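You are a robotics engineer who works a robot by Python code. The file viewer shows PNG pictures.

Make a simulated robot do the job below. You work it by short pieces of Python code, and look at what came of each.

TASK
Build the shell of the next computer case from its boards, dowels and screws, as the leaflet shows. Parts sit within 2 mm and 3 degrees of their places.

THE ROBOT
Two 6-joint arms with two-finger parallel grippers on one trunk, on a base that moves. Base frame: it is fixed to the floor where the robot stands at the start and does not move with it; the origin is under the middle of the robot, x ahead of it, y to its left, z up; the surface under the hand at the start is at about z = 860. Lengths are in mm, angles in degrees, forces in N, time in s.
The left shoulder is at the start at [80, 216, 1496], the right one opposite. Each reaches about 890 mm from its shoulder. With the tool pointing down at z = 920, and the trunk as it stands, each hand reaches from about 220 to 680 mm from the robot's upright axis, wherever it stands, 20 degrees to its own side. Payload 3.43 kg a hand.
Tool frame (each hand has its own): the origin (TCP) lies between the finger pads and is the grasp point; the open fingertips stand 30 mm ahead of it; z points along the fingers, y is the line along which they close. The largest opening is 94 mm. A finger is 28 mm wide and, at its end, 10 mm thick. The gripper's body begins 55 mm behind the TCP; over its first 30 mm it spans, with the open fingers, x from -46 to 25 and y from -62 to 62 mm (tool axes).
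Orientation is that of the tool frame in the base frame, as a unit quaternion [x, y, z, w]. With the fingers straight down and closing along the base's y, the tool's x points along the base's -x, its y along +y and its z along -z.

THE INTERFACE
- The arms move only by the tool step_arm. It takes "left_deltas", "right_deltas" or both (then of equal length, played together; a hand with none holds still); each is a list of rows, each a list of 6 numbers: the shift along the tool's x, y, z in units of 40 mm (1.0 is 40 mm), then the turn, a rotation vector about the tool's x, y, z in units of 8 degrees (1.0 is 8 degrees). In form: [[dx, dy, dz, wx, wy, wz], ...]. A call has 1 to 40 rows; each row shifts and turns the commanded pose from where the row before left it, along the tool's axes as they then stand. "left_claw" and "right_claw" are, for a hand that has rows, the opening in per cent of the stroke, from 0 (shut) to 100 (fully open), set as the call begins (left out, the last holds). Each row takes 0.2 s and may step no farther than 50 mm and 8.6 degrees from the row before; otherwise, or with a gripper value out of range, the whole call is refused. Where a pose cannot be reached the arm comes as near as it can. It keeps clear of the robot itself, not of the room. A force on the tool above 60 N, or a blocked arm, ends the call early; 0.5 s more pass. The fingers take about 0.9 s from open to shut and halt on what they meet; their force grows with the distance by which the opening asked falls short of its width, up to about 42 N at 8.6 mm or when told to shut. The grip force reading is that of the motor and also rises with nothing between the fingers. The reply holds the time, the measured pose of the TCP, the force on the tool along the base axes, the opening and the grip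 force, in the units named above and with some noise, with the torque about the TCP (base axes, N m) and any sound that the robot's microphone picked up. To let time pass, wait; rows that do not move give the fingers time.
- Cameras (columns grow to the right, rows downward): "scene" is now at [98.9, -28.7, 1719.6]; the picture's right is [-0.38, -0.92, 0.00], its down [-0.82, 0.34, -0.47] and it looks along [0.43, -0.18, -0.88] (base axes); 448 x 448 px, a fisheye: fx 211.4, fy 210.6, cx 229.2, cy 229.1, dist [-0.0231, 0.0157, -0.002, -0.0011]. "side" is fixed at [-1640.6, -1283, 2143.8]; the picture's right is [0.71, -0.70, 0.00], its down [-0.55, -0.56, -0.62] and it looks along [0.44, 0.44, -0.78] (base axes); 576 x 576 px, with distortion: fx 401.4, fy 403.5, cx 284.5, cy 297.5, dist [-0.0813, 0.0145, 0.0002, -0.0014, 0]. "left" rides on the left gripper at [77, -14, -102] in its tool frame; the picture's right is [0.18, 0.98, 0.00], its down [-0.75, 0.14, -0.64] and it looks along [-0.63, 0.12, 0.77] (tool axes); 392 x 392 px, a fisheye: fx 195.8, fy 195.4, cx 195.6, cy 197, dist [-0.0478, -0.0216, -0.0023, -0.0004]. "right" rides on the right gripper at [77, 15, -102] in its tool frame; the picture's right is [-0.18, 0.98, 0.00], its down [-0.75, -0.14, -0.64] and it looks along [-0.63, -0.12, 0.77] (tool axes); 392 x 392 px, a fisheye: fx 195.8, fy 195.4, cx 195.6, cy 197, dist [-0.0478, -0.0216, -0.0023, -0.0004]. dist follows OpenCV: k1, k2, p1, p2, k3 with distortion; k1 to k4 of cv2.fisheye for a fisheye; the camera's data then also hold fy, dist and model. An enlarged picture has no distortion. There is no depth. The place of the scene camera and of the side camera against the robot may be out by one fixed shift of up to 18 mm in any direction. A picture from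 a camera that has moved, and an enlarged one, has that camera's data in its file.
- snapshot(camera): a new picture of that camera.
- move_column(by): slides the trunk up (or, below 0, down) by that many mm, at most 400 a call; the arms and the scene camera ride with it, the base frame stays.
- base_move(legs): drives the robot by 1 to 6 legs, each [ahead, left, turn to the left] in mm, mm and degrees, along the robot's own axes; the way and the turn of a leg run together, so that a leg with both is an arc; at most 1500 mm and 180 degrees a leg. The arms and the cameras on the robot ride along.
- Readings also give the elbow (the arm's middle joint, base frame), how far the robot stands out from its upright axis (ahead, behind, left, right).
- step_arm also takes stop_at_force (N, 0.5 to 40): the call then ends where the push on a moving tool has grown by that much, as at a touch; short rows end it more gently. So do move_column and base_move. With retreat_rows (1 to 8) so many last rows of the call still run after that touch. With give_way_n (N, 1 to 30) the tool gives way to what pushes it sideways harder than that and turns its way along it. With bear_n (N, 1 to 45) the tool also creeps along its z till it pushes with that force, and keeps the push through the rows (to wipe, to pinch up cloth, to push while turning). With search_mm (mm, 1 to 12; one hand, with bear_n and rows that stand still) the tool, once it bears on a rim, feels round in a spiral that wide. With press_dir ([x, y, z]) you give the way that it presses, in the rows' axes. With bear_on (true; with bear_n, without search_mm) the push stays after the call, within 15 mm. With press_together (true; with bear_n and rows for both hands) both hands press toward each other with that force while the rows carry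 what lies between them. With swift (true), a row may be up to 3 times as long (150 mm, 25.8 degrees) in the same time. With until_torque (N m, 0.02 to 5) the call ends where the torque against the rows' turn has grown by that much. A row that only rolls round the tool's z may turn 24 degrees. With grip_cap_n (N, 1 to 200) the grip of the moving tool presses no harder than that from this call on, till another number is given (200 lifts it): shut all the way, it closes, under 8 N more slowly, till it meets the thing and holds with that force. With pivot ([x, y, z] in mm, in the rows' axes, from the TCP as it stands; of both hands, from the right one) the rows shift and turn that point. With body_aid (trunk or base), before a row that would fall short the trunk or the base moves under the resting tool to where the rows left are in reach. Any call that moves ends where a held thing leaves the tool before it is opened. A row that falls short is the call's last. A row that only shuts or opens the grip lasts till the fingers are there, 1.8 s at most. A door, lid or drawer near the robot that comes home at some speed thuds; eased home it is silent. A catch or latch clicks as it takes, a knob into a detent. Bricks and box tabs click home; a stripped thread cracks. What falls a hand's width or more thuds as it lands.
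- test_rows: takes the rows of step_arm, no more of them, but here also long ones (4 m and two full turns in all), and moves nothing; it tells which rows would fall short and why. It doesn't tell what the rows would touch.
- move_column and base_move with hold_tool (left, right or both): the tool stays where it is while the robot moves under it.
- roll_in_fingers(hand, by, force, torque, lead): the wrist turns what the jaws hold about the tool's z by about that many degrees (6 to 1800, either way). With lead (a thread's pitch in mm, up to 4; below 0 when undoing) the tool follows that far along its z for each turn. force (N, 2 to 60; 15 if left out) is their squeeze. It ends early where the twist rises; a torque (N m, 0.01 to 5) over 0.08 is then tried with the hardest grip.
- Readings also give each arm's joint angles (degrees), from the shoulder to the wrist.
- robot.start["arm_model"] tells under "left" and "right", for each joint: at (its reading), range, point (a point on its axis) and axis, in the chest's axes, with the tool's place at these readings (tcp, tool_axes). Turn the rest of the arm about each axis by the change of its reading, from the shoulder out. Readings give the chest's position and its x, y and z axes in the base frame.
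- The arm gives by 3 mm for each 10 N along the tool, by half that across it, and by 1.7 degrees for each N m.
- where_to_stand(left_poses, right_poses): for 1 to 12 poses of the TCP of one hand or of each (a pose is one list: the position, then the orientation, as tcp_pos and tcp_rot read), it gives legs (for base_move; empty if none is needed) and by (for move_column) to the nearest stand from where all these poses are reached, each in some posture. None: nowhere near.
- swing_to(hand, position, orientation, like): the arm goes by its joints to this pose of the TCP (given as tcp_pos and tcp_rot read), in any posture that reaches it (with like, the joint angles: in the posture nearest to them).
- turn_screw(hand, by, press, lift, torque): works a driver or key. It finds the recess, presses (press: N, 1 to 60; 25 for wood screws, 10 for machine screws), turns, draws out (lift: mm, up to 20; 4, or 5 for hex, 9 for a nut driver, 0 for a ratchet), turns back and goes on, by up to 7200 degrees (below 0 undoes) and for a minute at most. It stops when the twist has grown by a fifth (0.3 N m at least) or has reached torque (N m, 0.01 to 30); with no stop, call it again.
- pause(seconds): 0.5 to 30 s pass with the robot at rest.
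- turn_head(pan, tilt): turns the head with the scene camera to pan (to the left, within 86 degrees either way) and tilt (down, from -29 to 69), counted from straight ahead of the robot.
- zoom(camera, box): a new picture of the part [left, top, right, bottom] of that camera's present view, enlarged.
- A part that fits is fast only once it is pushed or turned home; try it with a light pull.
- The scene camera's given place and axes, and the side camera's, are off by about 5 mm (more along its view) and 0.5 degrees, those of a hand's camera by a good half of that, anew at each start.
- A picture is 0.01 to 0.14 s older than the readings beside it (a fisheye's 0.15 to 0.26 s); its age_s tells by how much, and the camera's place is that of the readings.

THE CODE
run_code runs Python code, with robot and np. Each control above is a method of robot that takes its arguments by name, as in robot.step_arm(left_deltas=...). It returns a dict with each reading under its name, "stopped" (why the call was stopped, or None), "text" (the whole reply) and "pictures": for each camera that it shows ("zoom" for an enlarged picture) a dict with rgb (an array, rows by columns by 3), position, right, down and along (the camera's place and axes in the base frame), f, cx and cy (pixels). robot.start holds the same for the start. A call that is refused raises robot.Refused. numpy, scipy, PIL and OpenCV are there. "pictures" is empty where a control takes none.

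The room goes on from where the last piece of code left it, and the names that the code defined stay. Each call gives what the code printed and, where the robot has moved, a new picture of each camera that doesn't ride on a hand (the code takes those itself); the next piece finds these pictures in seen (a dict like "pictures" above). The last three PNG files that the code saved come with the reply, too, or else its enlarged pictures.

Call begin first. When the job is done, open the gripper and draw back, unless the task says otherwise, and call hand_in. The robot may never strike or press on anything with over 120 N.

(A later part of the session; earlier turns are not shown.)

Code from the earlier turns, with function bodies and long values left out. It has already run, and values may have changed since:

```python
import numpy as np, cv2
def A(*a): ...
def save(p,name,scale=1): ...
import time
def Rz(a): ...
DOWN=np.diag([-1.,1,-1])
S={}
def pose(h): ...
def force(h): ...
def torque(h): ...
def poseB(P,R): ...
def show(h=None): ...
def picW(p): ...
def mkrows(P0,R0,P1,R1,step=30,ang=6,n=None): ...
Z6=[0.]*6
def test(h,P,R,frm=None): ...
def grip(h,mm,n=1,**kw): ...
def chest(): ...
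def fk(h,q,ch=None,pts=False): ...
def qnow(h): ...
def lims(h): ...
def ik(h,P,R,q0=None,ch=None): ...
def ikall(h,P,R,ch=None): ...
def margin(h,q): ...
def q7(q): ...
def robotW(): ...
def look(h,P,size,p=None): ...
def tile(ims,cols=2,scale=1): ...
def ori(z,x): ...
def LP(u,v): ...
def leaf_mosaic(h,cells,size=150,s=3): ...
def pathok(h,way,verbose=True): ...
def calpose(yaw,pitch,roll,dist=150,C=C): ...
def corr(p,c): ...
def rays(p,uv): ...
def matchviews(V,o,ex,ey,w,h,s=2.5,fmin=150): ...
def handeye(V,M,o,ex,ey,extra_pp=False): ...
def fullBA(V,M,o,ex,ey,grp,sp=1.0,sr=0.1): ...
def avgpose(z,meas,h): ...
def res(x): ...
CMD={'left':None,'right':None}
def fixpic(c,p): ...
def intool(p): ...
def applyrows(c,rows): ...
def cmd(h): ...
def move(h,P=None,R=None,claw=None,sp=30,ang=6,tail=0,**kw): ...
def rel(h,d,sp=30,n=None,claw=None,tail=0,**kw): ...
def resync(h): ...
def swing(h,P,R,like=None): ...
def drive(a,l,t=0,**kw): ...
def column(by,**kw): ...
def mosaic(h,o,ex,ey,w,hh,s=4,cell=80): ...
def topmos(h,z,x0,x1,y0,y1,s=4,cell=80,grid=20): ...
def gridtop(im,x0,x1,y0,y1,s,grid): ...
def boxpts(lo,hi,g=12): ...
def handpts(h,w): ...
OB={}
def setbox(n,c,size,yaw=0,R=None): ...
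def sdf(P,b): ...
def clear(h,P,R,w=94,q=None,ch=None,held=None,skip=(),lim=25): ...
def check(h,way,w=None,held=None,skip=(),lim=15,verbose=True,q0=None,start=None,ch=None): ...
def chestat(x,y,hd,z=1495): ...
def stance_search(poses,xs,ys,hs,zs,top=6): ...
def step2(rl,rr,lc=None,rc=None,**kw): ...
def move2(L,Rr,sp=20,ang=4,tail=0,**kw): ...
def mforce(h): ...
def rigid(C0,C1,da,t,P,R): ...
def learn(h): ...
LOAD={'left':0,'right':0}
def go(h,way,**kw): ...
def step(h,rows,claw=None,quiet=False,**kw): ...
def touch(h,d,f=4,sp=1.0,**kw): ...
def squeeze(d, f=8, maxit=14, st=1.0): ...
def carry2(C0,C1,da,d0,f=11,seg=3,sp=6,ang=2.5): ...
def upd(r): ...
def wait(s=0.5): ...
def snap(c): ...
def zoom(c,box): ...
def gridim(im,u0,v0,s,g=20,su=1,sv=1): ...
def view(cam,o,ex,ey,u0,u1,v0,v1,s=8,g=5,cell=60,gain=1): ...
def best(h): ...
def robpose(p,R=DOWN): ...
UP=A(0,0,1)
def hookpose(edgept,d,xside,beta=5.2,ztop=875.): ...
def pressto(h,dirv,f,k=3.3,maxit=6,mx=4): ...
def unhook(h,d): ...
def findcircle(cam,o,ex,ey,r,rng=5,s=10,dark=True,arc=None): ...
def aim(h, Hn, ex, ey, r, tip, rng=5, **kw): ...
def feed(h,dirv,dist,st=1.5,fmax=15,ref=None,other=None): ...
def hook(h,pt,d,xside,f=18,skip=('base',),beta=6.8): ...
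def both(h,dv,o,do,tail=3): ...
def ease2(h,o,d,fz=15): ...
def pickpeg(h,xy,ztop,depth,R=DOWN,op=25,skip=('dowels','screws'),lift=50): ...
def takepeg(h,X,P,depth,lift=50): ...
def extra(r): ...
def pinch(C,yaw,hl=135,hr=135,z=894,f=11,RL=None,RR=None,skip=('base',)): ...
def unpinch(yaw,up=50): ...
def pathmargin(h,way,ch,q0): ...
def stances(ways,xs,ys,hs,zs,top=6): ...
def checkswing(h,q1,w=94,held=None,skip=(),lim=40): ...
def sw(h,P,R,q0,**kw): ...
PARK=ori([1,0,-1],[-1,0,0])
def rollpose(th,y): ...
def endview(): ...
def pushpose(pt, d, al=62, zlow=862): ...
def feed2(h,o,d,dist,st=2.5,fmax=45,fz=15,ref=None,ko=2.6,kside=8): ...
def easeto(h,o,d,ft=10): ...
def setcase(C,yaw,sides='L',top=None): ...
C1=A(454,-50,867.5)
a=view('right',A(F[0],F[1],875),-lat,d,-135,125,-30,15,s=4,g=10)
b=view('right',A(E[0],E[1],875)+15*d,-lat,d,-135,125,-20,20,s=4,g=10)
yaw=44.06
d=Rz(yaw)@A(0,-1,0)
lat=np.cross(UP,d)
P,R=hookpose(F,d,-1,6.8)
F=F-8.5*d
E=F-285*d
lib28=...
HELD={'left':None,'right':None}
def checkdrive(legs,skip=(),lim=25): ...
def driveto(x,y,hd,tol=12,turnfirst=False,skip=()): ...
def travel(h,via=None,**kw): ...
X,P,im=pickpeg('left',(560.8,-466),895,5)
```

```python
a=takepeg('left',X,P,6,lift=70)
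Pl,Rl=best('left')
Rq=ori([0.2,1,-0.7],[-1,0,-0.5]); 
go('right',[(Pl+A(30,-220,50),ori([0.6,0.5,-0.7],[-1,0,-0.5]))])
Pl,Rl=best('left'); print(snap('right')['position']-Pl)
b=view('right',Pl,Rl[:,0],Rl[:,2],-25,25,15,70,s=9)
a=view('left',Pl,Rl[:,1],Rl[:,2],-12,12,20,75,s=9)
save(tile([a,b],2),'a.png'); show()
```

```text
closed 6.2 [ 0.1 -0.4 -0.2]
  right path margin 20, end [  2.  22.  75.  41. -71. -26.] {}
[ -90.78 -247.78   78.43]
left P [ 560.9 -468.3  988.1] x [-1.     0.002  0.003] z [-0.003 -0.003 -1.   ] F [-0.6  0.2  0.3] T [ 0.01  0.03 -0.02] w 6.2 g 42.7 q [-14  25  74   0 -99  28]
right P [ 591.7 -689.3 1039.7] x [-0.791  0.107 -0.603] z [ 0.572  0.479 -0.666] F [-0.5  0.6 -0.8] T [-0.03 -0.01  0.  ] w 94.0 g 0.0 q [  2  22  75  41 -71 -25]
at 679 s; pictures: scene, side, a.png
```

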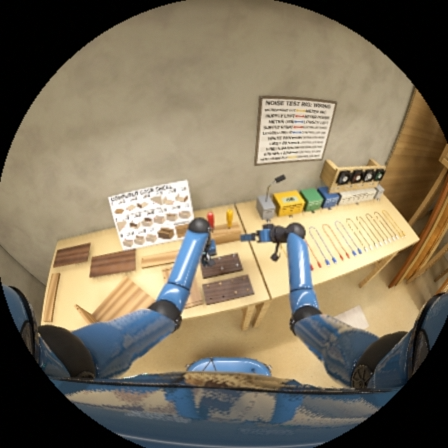

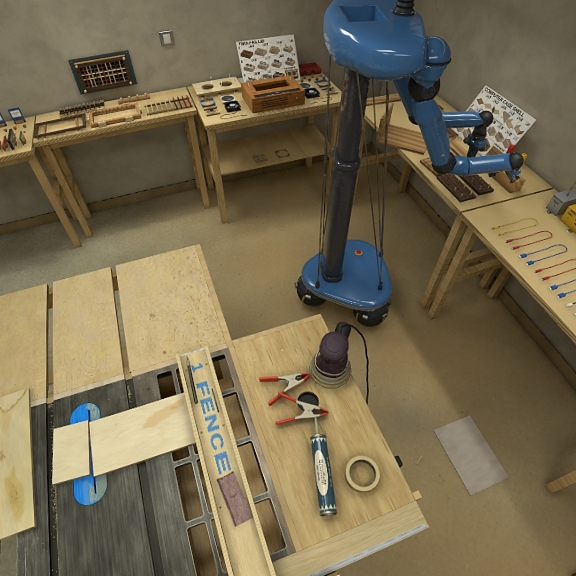

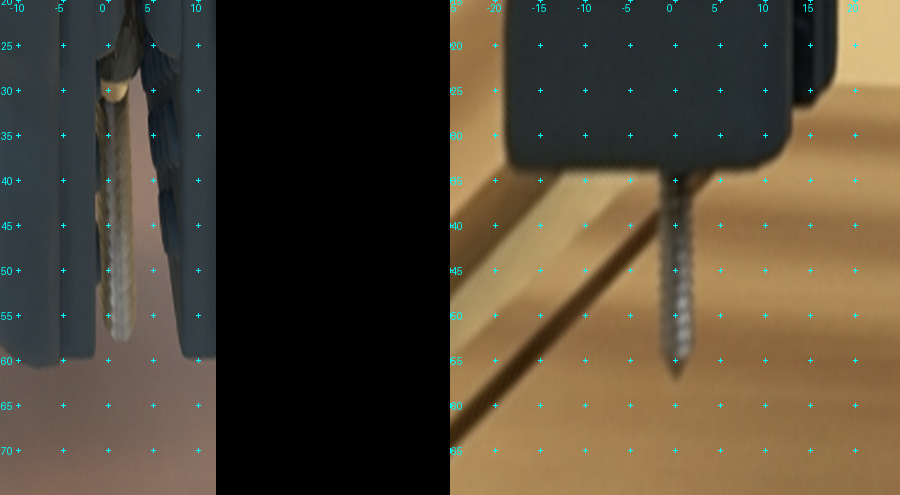

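```python
travel('right',via=[robpose([480,-260,1090],ori([0.8,0.2,-0.8],[-1,0,-0.5]))]); travel('left')
Rh=ori(d,UP); print(E,F)
out=stances([('left',[(E-215*d,Rh),(E-35*d,Rh)],[[0,0,60,110,-60,45]]),('right',[hookpose(F,d,-1,6.8)],[[0,20,70,0,-80,-40]])],[-200,-150,-100],[-100,-30,40],[5,15,25],[1400,1450],6)
```

```text
right path margin 16, end [ -0.  -7. 131.  -0. -78.   0.] {}
  left path margin 16, end [  0.  -7. 131.  -0. -78.   0.] {}
[347.9   66.02 867.5 ] [ 546.09 -138.79  867.5 ]
(25, -150, 40, 15, 1450) [(array([ 13., -10.,  63., 100., -77.,  52.]), array([-21.,   8.,  43., 127., -54.,  38.])), (array([ 13.,  35.,  48.,   5., -88., -42.]), array([ 13.,  35.,  48.,   5., -88., -42.]))]
(24, -150, -30, 15, 1450) [(array([ 27.,  -3.,  57.,  91., -89.,  53.]), array([ -8.,   8.,  42., 115., -62.,  44.])), (array([  5.,  37.,  45.,   6., -86., -35.]), array([  5.,  37.,  45.,   6., -86., -35.]))]
(24, -150, 40, 5, 1400) [(array([ 31., -19.,  82.,  94., -83.,  63.]), array([-10.,  -6.,  71., 116., -47.,  54.])), (array([  1.,  42.,  45.,   5., -91., -40.]), array([  1.,  42.,  45.,   5., -91., -40.]))]
(22, -100, 40, 5, 1450) [(array([ 43., -19.,  70.,  87., -93.,  51.]), array([-11.,  -8.,  61., 125., -52.,  41.])), (array([  0.,  32.,  54.,   5., -90., -40.]), array([  0.,  32.,  54.,   5., -90., -40.]))]
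(20, -200, -30, 25, 1400) [(array([  7.,   3.,  62.,  96., -79.,  64.]), array([-19.,  19.,  38., 113., -58.,  51.])), (array([ 18.,  39.,  51.,   5., -94., -37.]), array([ 18.,  39.,  51.,   5., -94., -37.]))]
(20, -200, 40, 25, 1400) [(array([ -5.,  -3.,  67., 101., -68.,  63.]), array([-29.,  19.,  38., 121., -51.,  46.])), (array([ 25.,  38.,  53.,   5., -95., -44.]), array([ 25.,  38.,  53.,   5., -95., -44.]))]
at 684 s; pictures: scene, side
```

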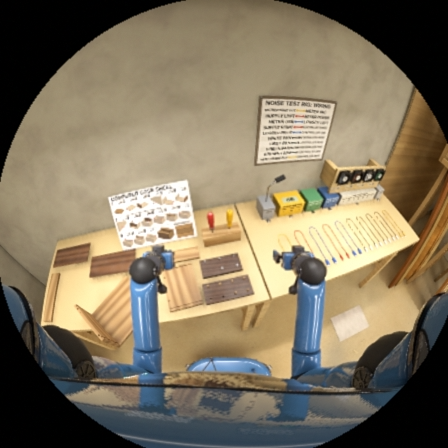

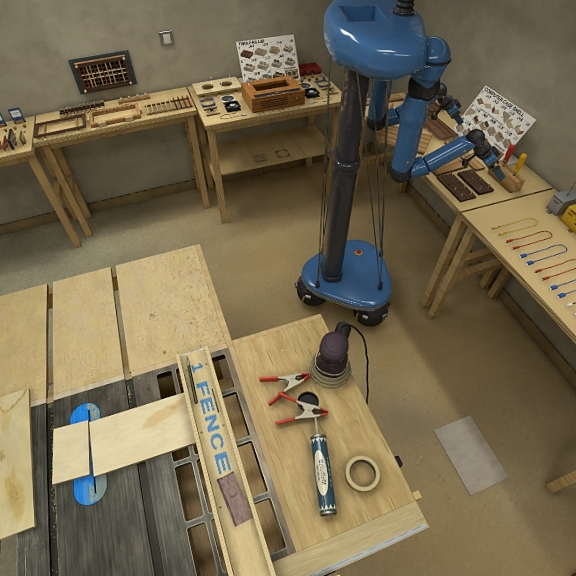

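```python
driveto(-150,20,15); column(-45)
go('right',[(A(500,-140,990),Rz(40)@DOWN)],claw=100)
hook('right',F,d,-1)
go('left',[(A(250,250,980),ori(d-UP*1.2,-lat)),(A(260,160,920),ori(d-UP*0.6,d+UP)),(E-d*(57+25),Rh)],tail=2)
tip=A(0.3,1.2,57)
sh,e,im1,X=aim('left',E,-lat,-UP,4.1,tip,dark=None)
P,R=best('left'); a=view('left',P,R[:,1],R[:,2],-12,12,20,75,s=7)
save(tile([a,im1,look('left',E,50)],3),'a.png'); show()
```

```text
base [-151.9   20.7   15.4]
  chest [-147.56   23.44 1453.1 ] None 
  right path margin 10, end [  13.   27.   78.   -0. -105.  -37.] {}
  right path margin 13, end [ 12.  34.  54.   5. -93. -40.] {}
  right path margin 27, end [ 12.  35.  48.   5. -88. -41.] {'tips-table': 4.7}
  at edge [ 3.1 -2.7  0.1]
  press right [ 0.1 -3.1 15.8] [ 517.5 -108.1  898.6]
  left path margin 17, end [-11.   2.  51. 117. -60.  45.] {}
  hole [349.4  67.5 868.6] score 0.24 r 4.1 tool err [ 0.12 -2.18 22.81]
left P [292.8 124.6 868. ] x [ 0.001 -0.     1.   ] z [ 0.694 -0.72  -0.001] F [-0.   0.5  0.5] T [ 0.01 -0.04  0.  ] w 6.2 g 42.0 q [-11   2  50 117 -60  45]
right P [ 517.5 -108.   898.6] x [-0.716 -0.698 -0.001] z [-0.085  0.089 -0.992] F [ 0.1 -2.9 15.7] T [ 0.15  0.34 -0.04] w 94.0 g 0.4 q [ 12  35  47   6 -87 -41]
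at 709 s; pictures: scene, side, a.png
```

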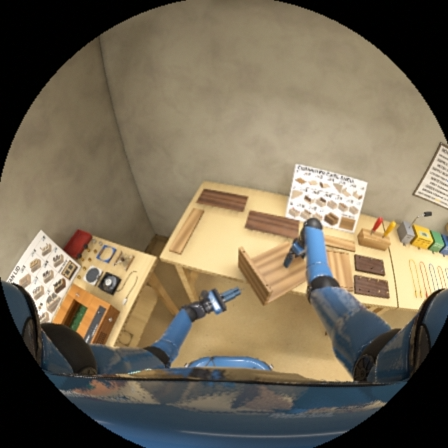

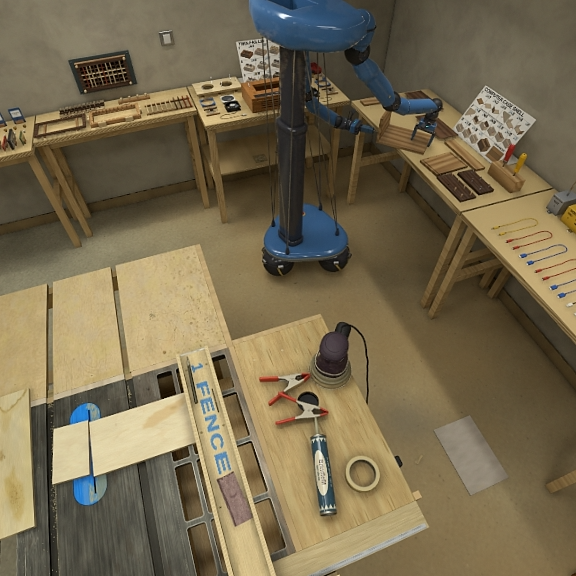

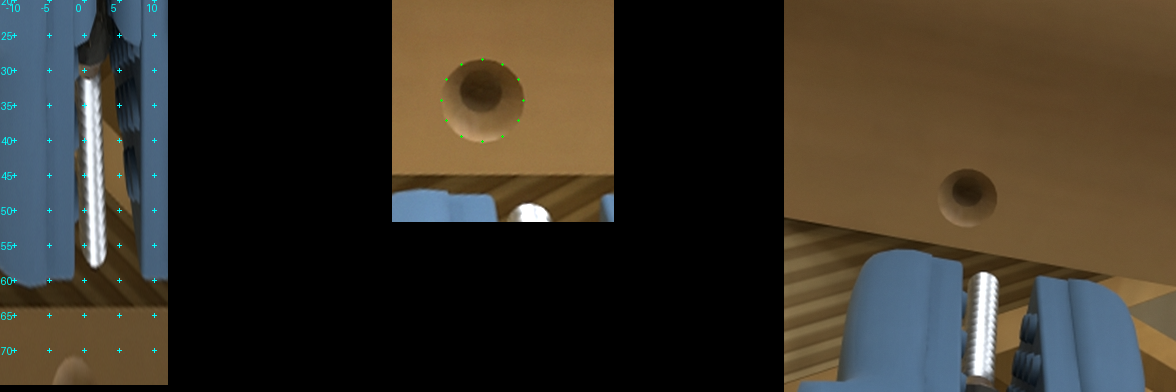

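```python
rel('left',sh+d*(e[2]-12)-0.4*UP,sp=4,tail=1)
sh,e,im1,X=aim('left',E,-lat,-UP,4.1,tip,dark=None,arc=(150,390))
Pref=best('left')[0]+d*e[2]
rel('left',sh*0.6+d*(e[2]-1),sp=3,tail=1)
feed('left',d,22,2,5,Pref,'right')
save(tile([im1,look('left',E,50)],2),'a.png')
```

```text
hole [349.4  67.5 869.7] score 0.26 r 4.1 tool err [ 0.59 -0.25 12.52]
   s -0.2 (cmd 0.1) F along 0.1 Ftool [-0.  -0.1 -0.1] T [-0.02 -0.01  0.01] other 2.4
   s 2.1 (cmd 2.1) F along -0.4 Ftool [-0.1  0.   0.4] T [-0.02 -0.    0.02] other 2.3
   s 4.7 (cmd 4.1) F along -0.1 Ftool [-0.1 -0.2  0.1] T [-0.    0.01 -0.03] other 2.0
   s 5.8 (cmd 6.1) F along -0.2 Ftool [-0.2 -0.2  0.2] T [ 0.03 -0.02  0.02] other 2.1
   s 8.7 (cmd 8.1) F along -0.0 Ftool [-0.1  0.   0. ] T [-0.    0.03 -0.02] other 2.3
   s 9.5 (cmd 10.1) F along 0.2 Ftool [ 0.3  0.2 -0.2] T [0. 0. 0.] other 2.1
   s 12.3 (cmd 12.1) F along -0.0 Ftool [-0.1  0.2  0. ] T [-0.01 -0.01  0.03] other 1.5
   s 14.4 (cmd 14.1) F along -0.2 Ftool [-0.4 -0.5  0.2] T [ 0.03 -0.05 -0.  ] other 2.3
   s 15.7 (cmd 16.1) F along 0.5 Ftool [ 0.  -0.7 -0.5] T [0.09 0.01 0.03] other 2.2
   s 17.3 (cmd 18.1) F along 2.2 Ftool [ 1.7 -1.1 -2.2] T [-0.    0.07  0.01] other 3.1
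   s 18.3 (cmd 20.1) F along 2.9 Ftool [ 1.7 -0.8 -2.9] T [ 0.07  0.06 -0.02] other 3.8
at 722 s; pictures: scene, side, a.png
```

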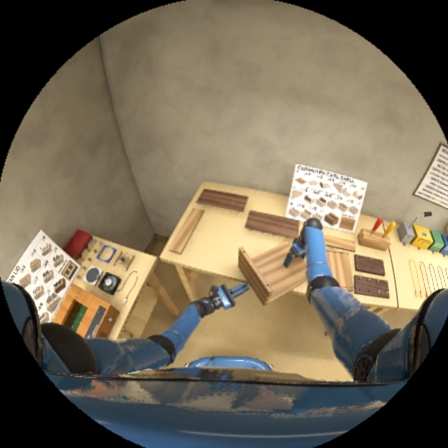

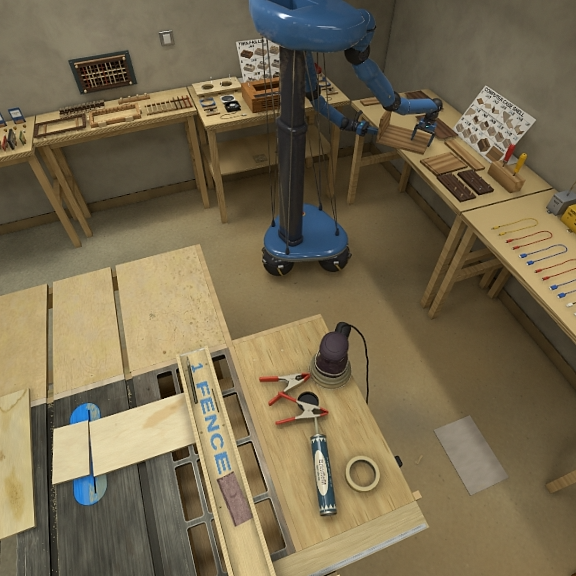

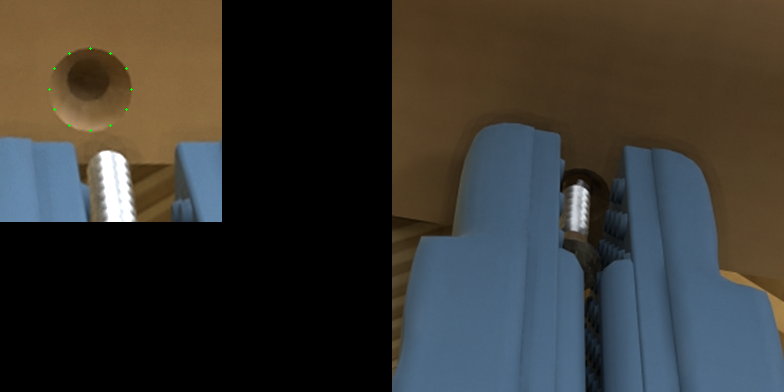

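```python
def rollrows(deg,adv=0,per=12):
    n=int(np.ceil(abs(deg)/per)); return [[0,0,adv/n/40,0,0,deg/n/8]]*n
feed('left',d,4,2,6,Pref,'right')
for k in range(3):
    step('left',rollrows(40,0.5,8)+[Z6]*3); R=pose('left')[1]
    print((pose('left')[0]-Pref)@d,R.T@mforce('left'),R.T@torque('left'),qnow('left')[5])
feed('left',-d,7.5,1.5,3,Pref,'right')
save(look('left',E,50),'a.png')
```

```text
s 18.7 (cmd 22.1) F along 7.5 Ftool [ 0.5 -2.8 -7.5] T [ 0.19  0.06 -0.02] other 4.4
17.907885547989437 [ 0.45 -0.06 -7.18] [ 0.03  0.02 -0.04] 0.0
18.479669745882298 [ 2.05 -0.93 -8.04] [ 0.03  0.05 -0.09] -40.3
19.66364273880153 [-0.25 -0.59 -7.17] [ 0.05 -0.01 -0.05] -79.9
   s -19.6 (cmd -22.1) F along -5.7 Ftool [ 0.4 -1.  -5.7] T [ 0.02  0.07 -0.04] other -3.6
   s -19.6 (cmd -20.6) F along -2.5 Ftool [ 0.4  0.1 -2.5] T [ 0.    0.02 -0.06] other -2.9
   s -19.7 (cmd -19.1) F along 2.6 Ftool [1.8 0.8 2.7] T [-0.05  0.03 -0.09] other -1.1
   s -20.1 (cmd -17.6) F along 4.6 Ftool [1.  2.  4.6] T [-0.06  0.06 -0.03] other -0.7
at 733 s; pictures: scene, side, a.png
```

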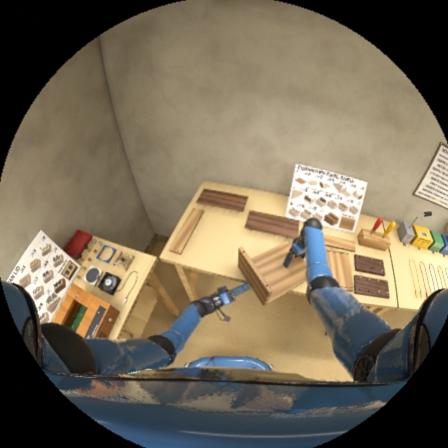

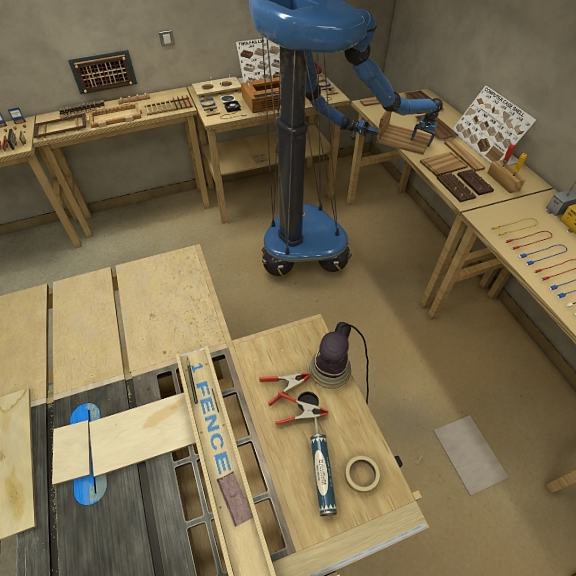

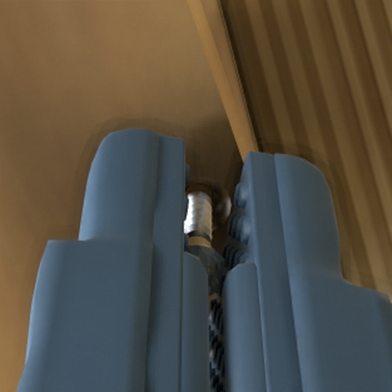

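```python
rel('left',d*2.5,tail=3); print(mforce('left'))
t=time.time()
r=upd(robot.roll_in_fingers(hand='left',by=540,force=35,lead=1.8)); resync('left'); print(extra(r),r['stopped'],time.time()-t); show()
print((pose('left')[0]-Pref)@d)
save(look('left',E,50),'a.png')
```

```text
[ 0.34 -1.56 -2.2 ]
fingers rolled: 540.0 | strokes: 4 None 60.975035667419434
left P [323.3  93.1 868.1] x [-0.626 -0.593 -0.506] z [ 0.688 -0.726 -0.001] F [ 0.2 -0.5  0. ] T [-0.    0.05  0.01] w 13.5 g 0.2 q [-17   8  42 123 -57 -80]
right P [ 517.8 -107.8  898.4] x [-0.717 -0.697 -0.006] z [-0.085  0.096 -0.992] F [ 0.2 -3.5 15.3] T [ 0.27  0.42 -0.04] w 94.0 g 0.4 q [ 12  36  47   6 -87 -41]
20.46401242214776
at 770 s; pictures: scene, side, a.png
```

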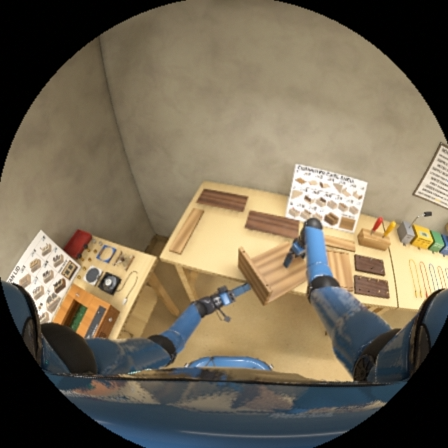

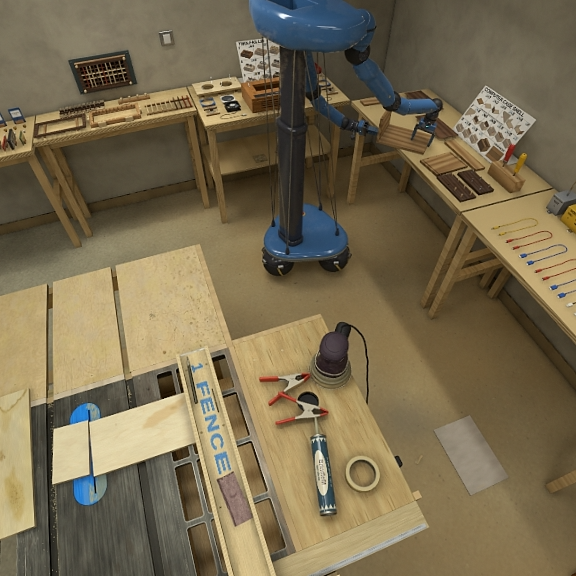

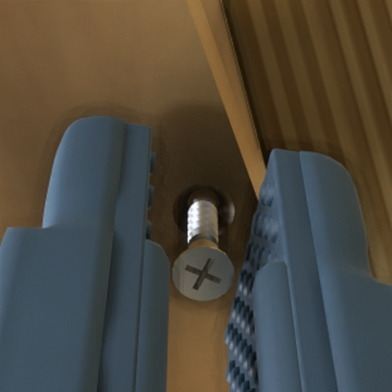

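```python
grip('left',30); rel('left',-d*40,sp=6)
go('left',[(E-d*60+A(0,0,50),ori(d-UP*0.8,d+UP))],claw=60)
X0=A(349.4,67.5,867.5); a=view('left',X0,-lat,-d,-20,20,-20,25,s=10); save(a,'a.png')
unhook('right',d)
go('left',[(A(240,200,980),ori(d-UP*1.2,-lat))]); travel('left'); travel('right',via=[(A(480,-150,1020),ori([0.3,0,-1],[-1,-0.3,0]))])
column(45); driveto(-20,-400,-40)
Pd=A(754,-532.3,1058.3)
go('left',[(Pd+A(-60,30,90),ori([0.6,-0.3,-1],[-1,0.3,0]))],claw=60); print(ikall('left',Pd+A(0,0,45),Rz(-20)@DOWN),ikall('left',Pd+A(0,0,-55),Rz(-20)@DOWN))
save(look('left',Pd+A(0,0,-30),120),'b.png',2)
```

```text
left path margin 47, end [-20.  -5.  93.  40. -53. 125.] {}
  left path margin 30, end [ -7. -12. 117.  32. -81.  37.] {}
  left path margin 15, end [ -0.  -8. 132.  -0. -78.   0.] {}
  right path margin 15, end [  0.  -8. 132.   0. -78.  -0.] {}
  chest [-147.05   22.79 1498.2 ] None 
  base [ -21.2 -403.4  -39.2]
  left path margin 18, end [ 17.  21. 102.   2. -90.   8.] {}
[array([ 15.72,  52.31,  44.83,   0.  , -97.17,   3.48])] []
at 800 s; pictures: scene, side, a.png, b.png
```

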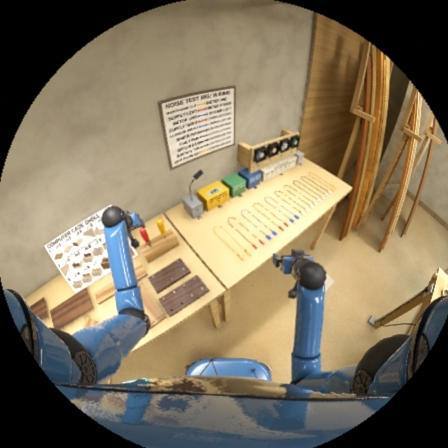

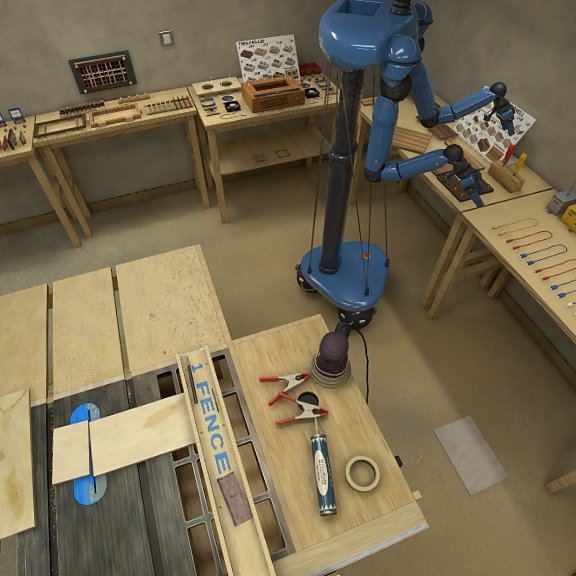

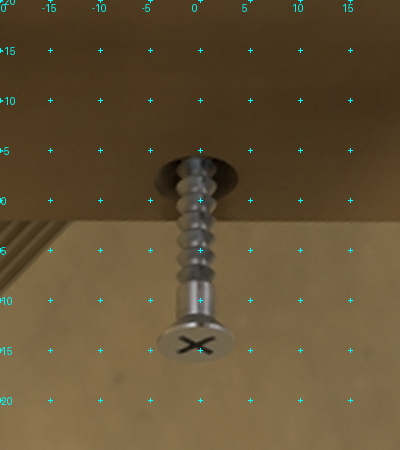

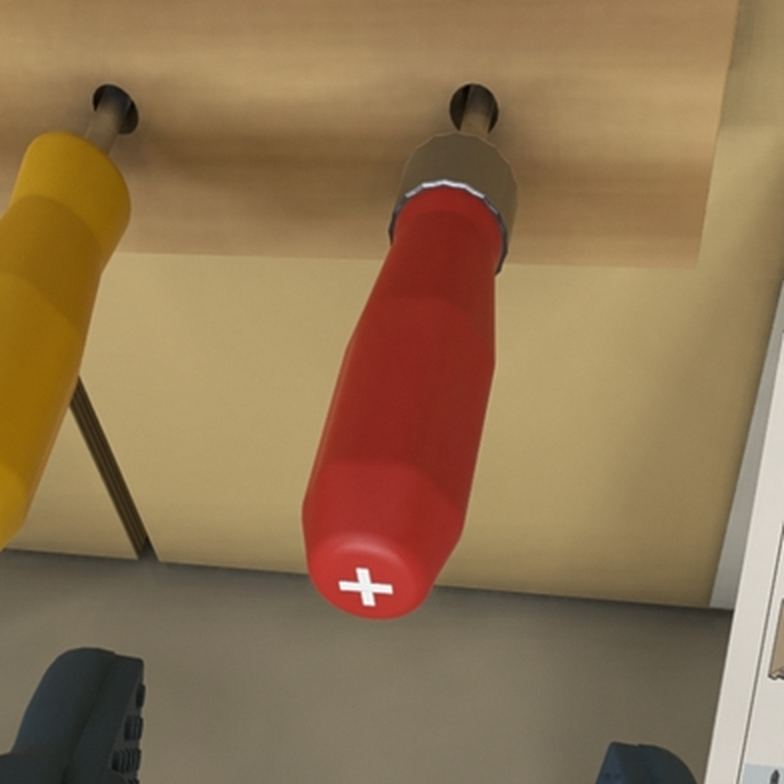

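```python
driveto(25,-420,-40)
Rd=Rz(0)@DOWN
go('left',[(Pd+A(0,0,50),Rd)],claw=60); show('left')
a=topmos('left',1058.3,734,774,-552,-512,s=12,grid=5); b=topmos('left',1043,734,774,-552,-512,s=12,grid=5)
c=topmos('left',931.4,734,774,-552,-512,s=12,grid=5)
save(tile([a,b,c],3),'a.png'); print(best('left')[0], ikall('left',Pd+A(0,0,-55),Rd))
```

```text
base [  23.  -411.4  -39.1]
  left path margin 6, end [  15.   41.   68.   -0. -109.   24.] {}
left P [ 751.1 -530.4 1110.8] x [-1.     0.005 -0.002] z [ 0.002 -0.002 -1.   ] F [-1.  -0.4  0.2] T [-0.02  0.    0.01] w 56.5 g 0.0 q [  15   41   68    0 -109   24]
[ 750.95 -531.07 1111.42] [array([ 15.29,  40.24,  49.8 ,  -0.  , -90.04,  23.91])]
at 804 s; pictures: scene, side, a.png
```

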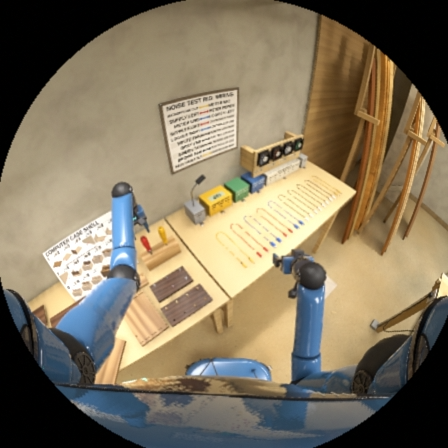

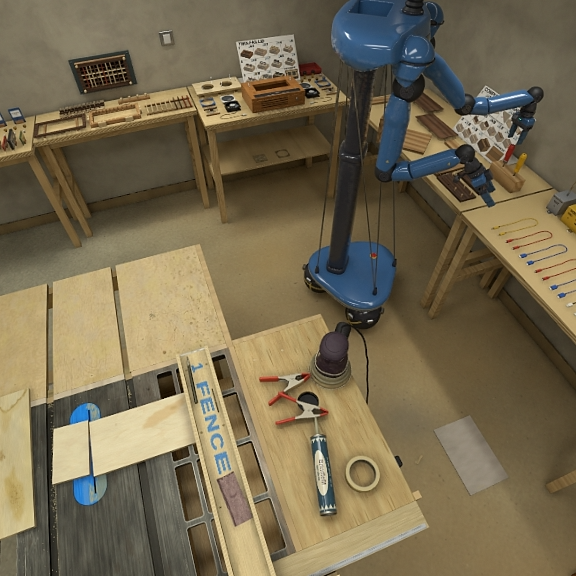

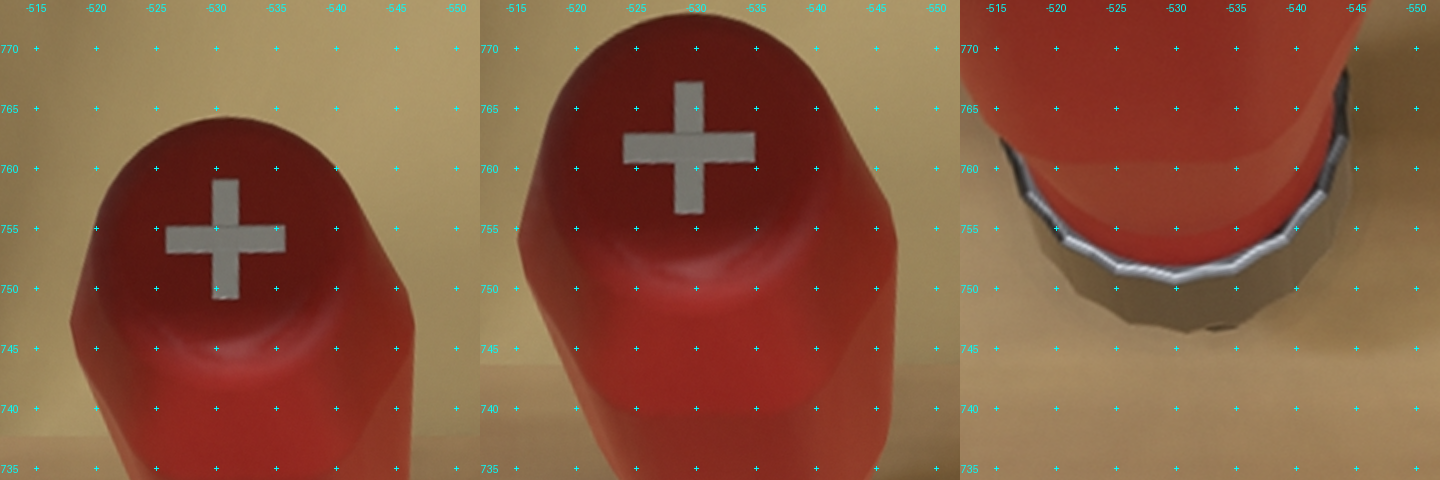

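```python
Pb=best('left')[0]; off=A(754.05,-531.3,0)-Pb; off[2]=0
Rd=Rz(-90)@DOWN; Ph=cmd('left')[0]+off
go('left',[(Ph,Rd)],claw=50)
go('left',[(A(Ph[0],Ph[1],1012),Rd)],skip=('red',),sp=8,stop_at_force=5); print(best('left')[0])
touch('left',[0,0,-16],3,sp=0.8)
save(snap('left'),'a.png',2); show('left')
```

```text
left path margin 6, end [  15.   41.   67.   -0. -108.  -66.] {}
  left path margin 10, end [ 15.  40.  51.  -0. -92. -66.] {}
[ 755.88 -530.99 1012.38]
  touch left stopped in row 19  [ 755.8 -532.9 1000.3] [0.3 0.3 1.1] 
left P [ 755.7 -532.8 1000.3] x [-0.003  1.     0.003] z [-0.001  0.003 -1.   ] F [-0.2 -0.3  0.6] T [ 0.01 -0.02  0.02] w 47.4 g 0.0 q [ 15  41  48   0 -89 -66]
at 817 s; pictures: scene, side, a.png
```

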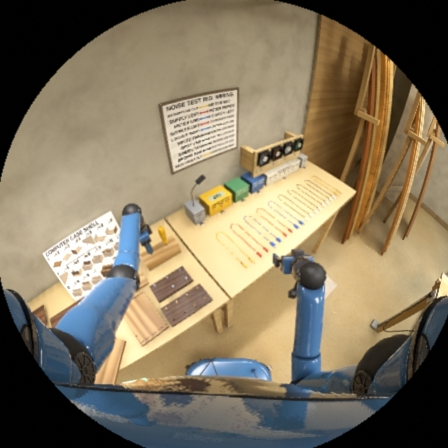

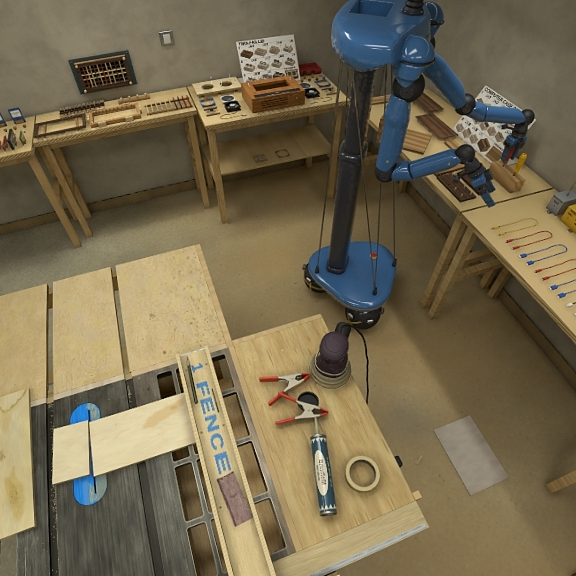

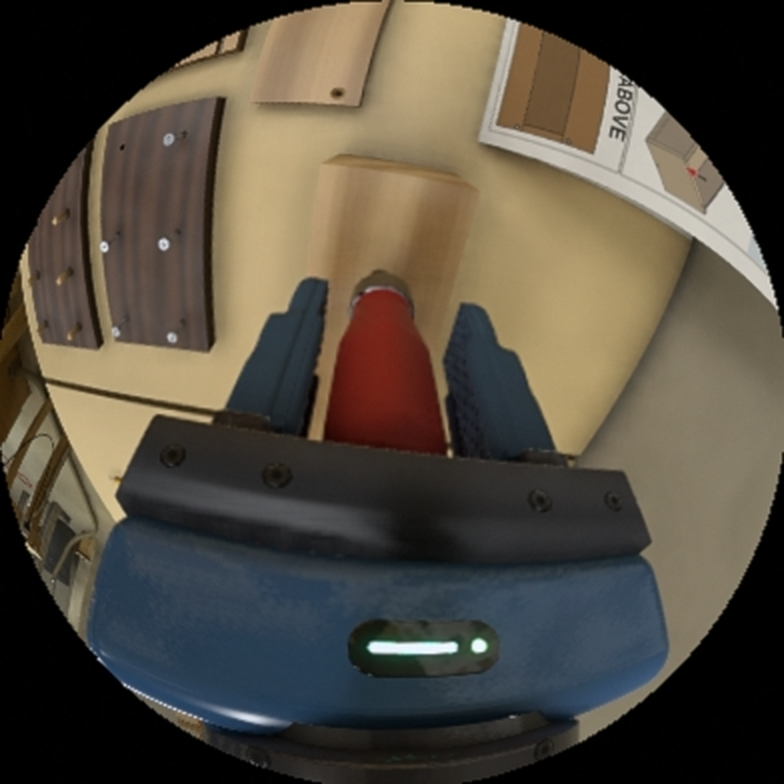

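```python
grip('left',0,n=2); wait(); show('left'); DRV_HOME={'left':best('left')}; print(DRV_HOME)
rel('left',[0,0,10],sp=2,stop_at_force=10); print(force('left'))
rel('left',[0,0,78],sp=6,stop_at_force=10,tail=1); show('left')
LOAD['left']=1.5
go('right',[(A(560,-640,1060),ori([0.9,0.45,-0.45],[-0.3,0,-1]))])
Pl,Rl=best('left'); print(Rl.T@(snap('right')['position']-Pl))
b=view('right',Pl,Rl[:,0],Rl[:,2],-25,25,20,145,s=7)
a=view('left',Pl,Rl[:,1],Rl[:,2],-25,25,20,145,s=7)
save(tile([a,b],2),'a.png'); show()
```

```text
left P [ 754.2 -531.9 1001.4] x [-0.001  1.    -0.002] z [-0.001 -0.002 -1.   ] F [-2.5 -0.5  0.9] T [-0.03  0.13  0.  ] w 26.6 g 41.9 q [ 16  41  48   0 -89 -66]
{'left': (array([ 754.7 , -532.48, 1001.69]), array([[-0.,  1., -0.],
       [ 1.,  0.,  0.],
       [ 0., -0., -1.]]))}
[-0.85 -0.06 -0.8 ]
left P [ 757.1 -531.6 1087.3] x [-0.001  1.    -0.002] z [ 0.003 -0.002 -1.   ] F [-0.   0.1 -1. ] T [0.   0.02 0.  ] w 26.6 g 41.7 q [  16   41   64    0 -105  -66]
  right path margin 17, end [-28.  16.  78.  51. -46. -51.] {}
[-139.51 -316.59   54.4 ]
left P [ 757.3 -531.3 1087. ] x [-0.001  1.    -0.003] z [ 0.001 -0.003 -1.   ] F [-0.5 -0.6 -0.3] T [ 0.01  0.02 -0.01] w 26.6 g 41.7 q [  16   41   64    0 -104  -66]
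right P [ 562.1 -640.  1058.6] x [-0.427 -0.065 -0.902] z [ 0.814  0.407 -0.415] F [ 1.  -0.1  1. ] T [0.01 0.03 0.03] w 94.0 g 0.0 q [-28  16  78  50 -47 -50]
at 828 s; pictures: scene, side, a.png
```

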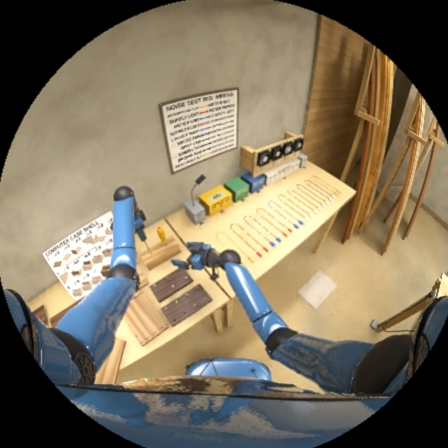

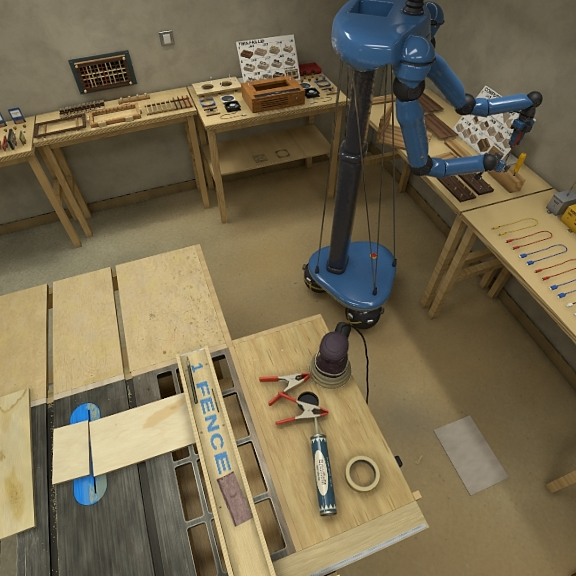

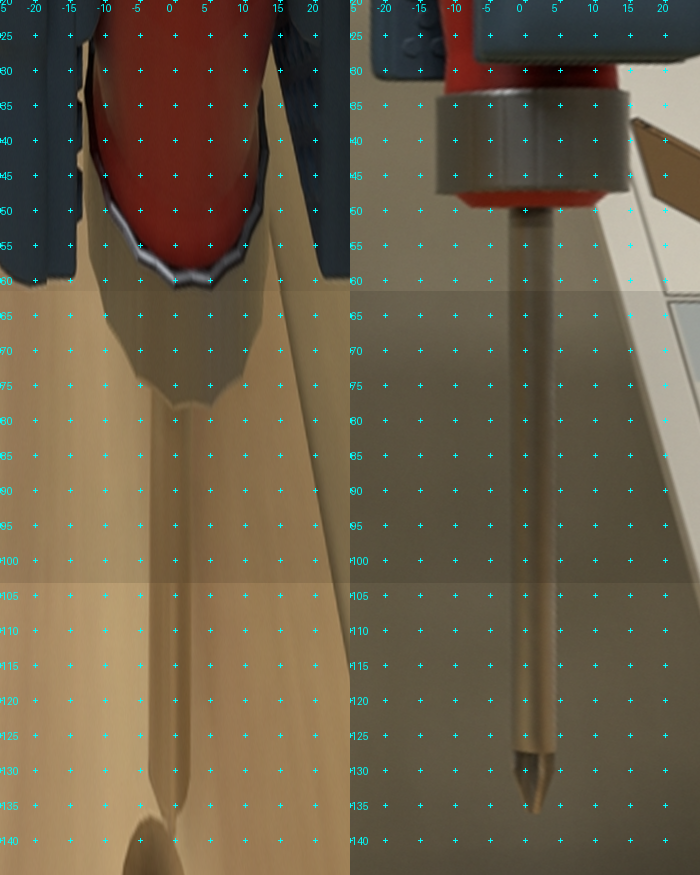

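```python
lib29 = r'''
DRV=np.vstack([boxpts((-3,-3,50),(3,3,136),8),boxpts((-13,-13,30),(13,13,50),10)])
def travel(h,via=None,**kw):
    sg=1 if h=='left' else -1
    Rt=PARK if HELD[h] is None else ori([1,0,-0.45],[-1,0,-1])
    P,R=robpose([500,sg*215,chest()[0][2]-365],Rt); return go(h,(via or [])+[(P,R)],held=HELD[h],sp=40,ang=8,**kw)
'''
open('lib29.py','w').write(lib29); exec(lib29)
HELD['left']=DRV; REDBOX=OB.pop('red'); tipD=A(0.8,-0.6,136)
travel('right')
travel('left',via=[(A(735,-500,1115),ori([0.1,0,-1],[0,1,0])),(A(620,-480,1140),ori([0.5,-0.3,-1],[-1,1,0]))])
driveto(-150,20,15,turnfirst=False); column(-45)
go('right',[(A(500,-140,990),Rz(40)@DOWN)],claw=100)
hook('right',F,d,-1)
```

```text
right path margin 16, end [ -0.  -8. 131.  -0. -78.   0.] {}
  left path margin 4, end [  0. -19. 129.   0. -44.  -0.] {}
  base [-142.7   15.4   15.4]
  chest [-145.99   14.16 1455.8 ] None 
  right path margin 10, end [  12.   27.   78.    0. -105.  -36.] {}
  right path margin 14, end [ 11.  34.  53.   5. -92. -40.] {}
  right path margin 28, end [ 11.  35.  48.   5. -87. -40.] {'tips-table': 4.7}
  at edge [ 2.2 -1.9  0. ]
  press right [ 2.  -1.  16.4] [ 517.  -107.6  898.4]
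at 851 s; pictures: scene, side
```

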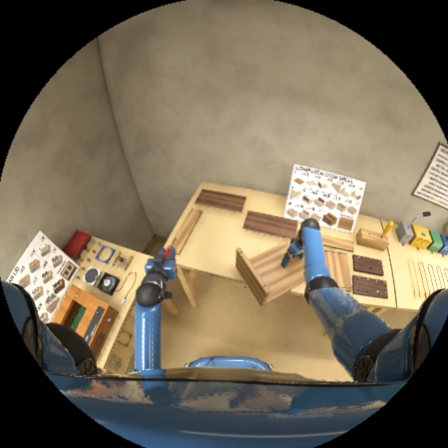

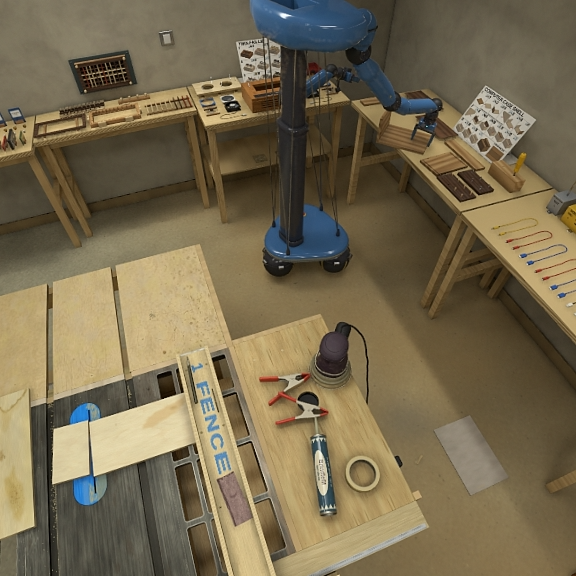

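```python
Hd=X0-d*14.4-0.3*lat
go('left',[(A(220,250,1000),ori(d*0.7+A(0.3,0,0)-UP*0.5,-lat-UP*0.2)),(Hd-d*(136+25)+A(0,0,40),ori(d-UP*0.1,UP-lat*0.5)),(Hd-d*(136+15),Rh)],held=DRV,tail=2)
sh,e,im1,X=aim('left',Hd,-lat,-UP,3.9,tipD,dark=None)
save(tile([im1,look('left',Hd,50)],2),'a.png',1.5); show()
```

```text
left path margin 18, end [  7.  -5.  57. 104. -73.  50.] {}
  hole [338.5  76.9 868.7] score 0.24 r 3.9 tool err [-1.73  0.88 13.78]
left P [234.4 185.4 869.8] x [-0.001 -0.004  1.   ] z [ 0.692 -0.722 -0.002] F [-0.5 -0.3 -1.4] T [ 0.02  0.02 -0.02] w 26.7 g 42.2 q [  7  -5  58 103 -73  51]
right P [ 517.  -107.6  898.4] x [-0.721 -0.693 -0.003] z [-0.084  0.092 -0.992] F [ 1.9 -1.2 15.5] T [ 0.11  0.31 -0.04] w 94.0 g 0.1 q [ 10  35  47   6 -87 -40]
at 859 s; pictures: scene, side, a.png
```

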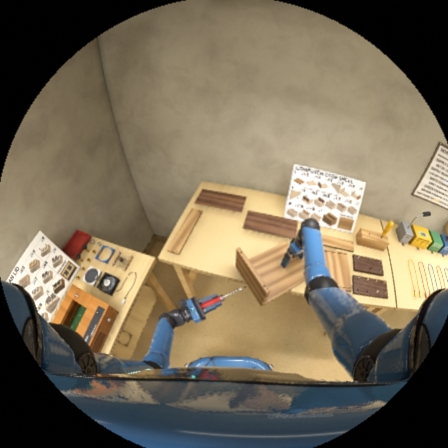

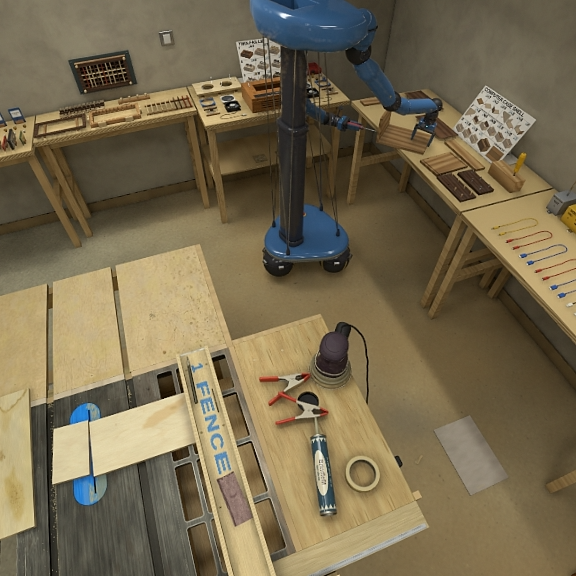

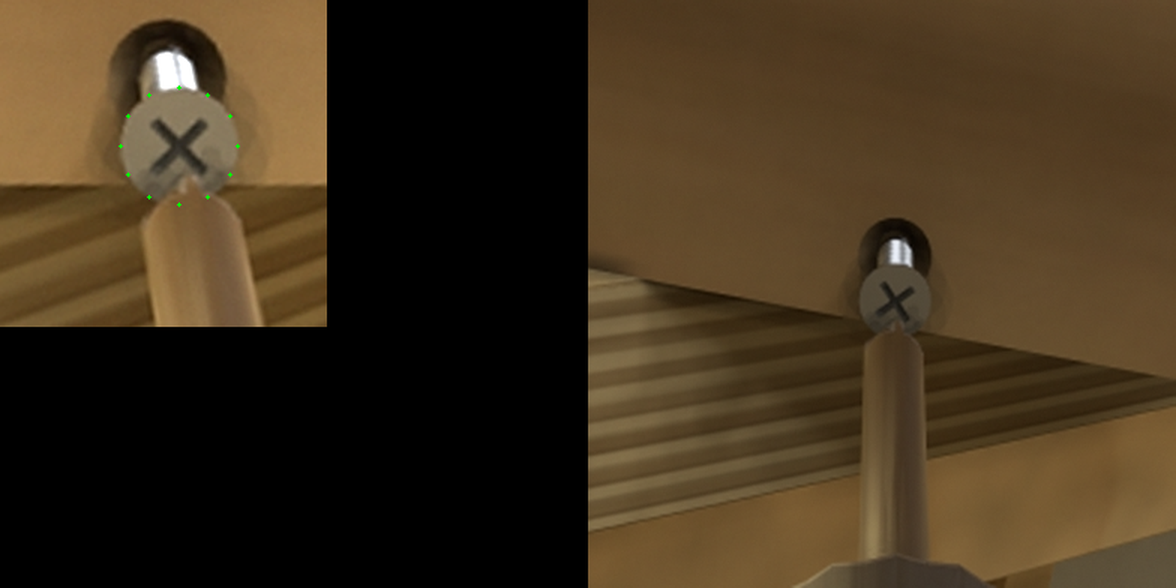

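```python
step('right',[Z6]*5,bear_n=20); print(mforce('right'))
pressto('right',-d,9,k=3,mx=2)
step('right',[Z6]*8,bear_n=28,bear_on=True); print(mforce('right'))
rel('left',sh,tail=1)
sh,e,im1,X=aim('left',Hd,-lat,-UP,3.9,tipD,dark=None,arc=(120,420))
rel('left',sh*0.7+d*(e[2]-6),sp=3,tail=2); show()
P0=pose('left')[0]; t=time.time()
r=upd(robot.turn_screw(hand='left',by=720,press=25,lift=0)); resync('left'); print(extra(r),r['stopped'],time.time()-t); show(); print((pose('left')[0]-P0)@d)
save(tile([im1,look('left',Hd,50)],2),'a.png',1.5)
```

```text
[ 1.85 -2.71 18.98]
  press right [ 4.7 -6.  19.4] [ 517.  -107.5  898.4]
[ 3.17 -7.21 26.26]
  hole [340.1  78.5 872. ] score 0.32 r 3.9 tool err [ 4.02 -0.54 13.65]
left P [240.3 180.4 869.7] x [0.003 0.002 1.   ] z [ 0.691 -0.722 -0.001] F [-0.   0.1 -0.7] T [0.02 0.02 0.  ] w 26.7 g 42.3 q [  5  -4  57 104 -72  51]
right P [ 517.  -107.4  898.4] x [-0.721 -0.693 -0.003] z [-0.084  0.092 -0.992] F [ 2.4 -7.5 27.2] T [0.12 0.53 0.04] w 94.0 g 0.0 q [ 10  36  46   6 -86 -40]
turned: 411.0 None 151.40884637832642
left P [247.  172.5 868.6] x [-0.017 -0.008 -1.   ] z [ 0.698 -0.716 -0.006] F [-3.   4.8 -1.8] T [0.1  0.09 0.11] w 26.7 g 42.3 q [   3   -4   56  106  -69 -129]
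right P [ 517.2 -107.1  898.4] x [-0.721 -0.693 -0.007] z [-0.08   0.093 -0.992] F [ 2.4 -8.6 29.4] T [0.12 0.54 0.05] w 94.0 g 0.4 q [ 10  36  46   6 -86 -40]
10.26491209376676
at 921 s; pictures: scene, side, a.png
```

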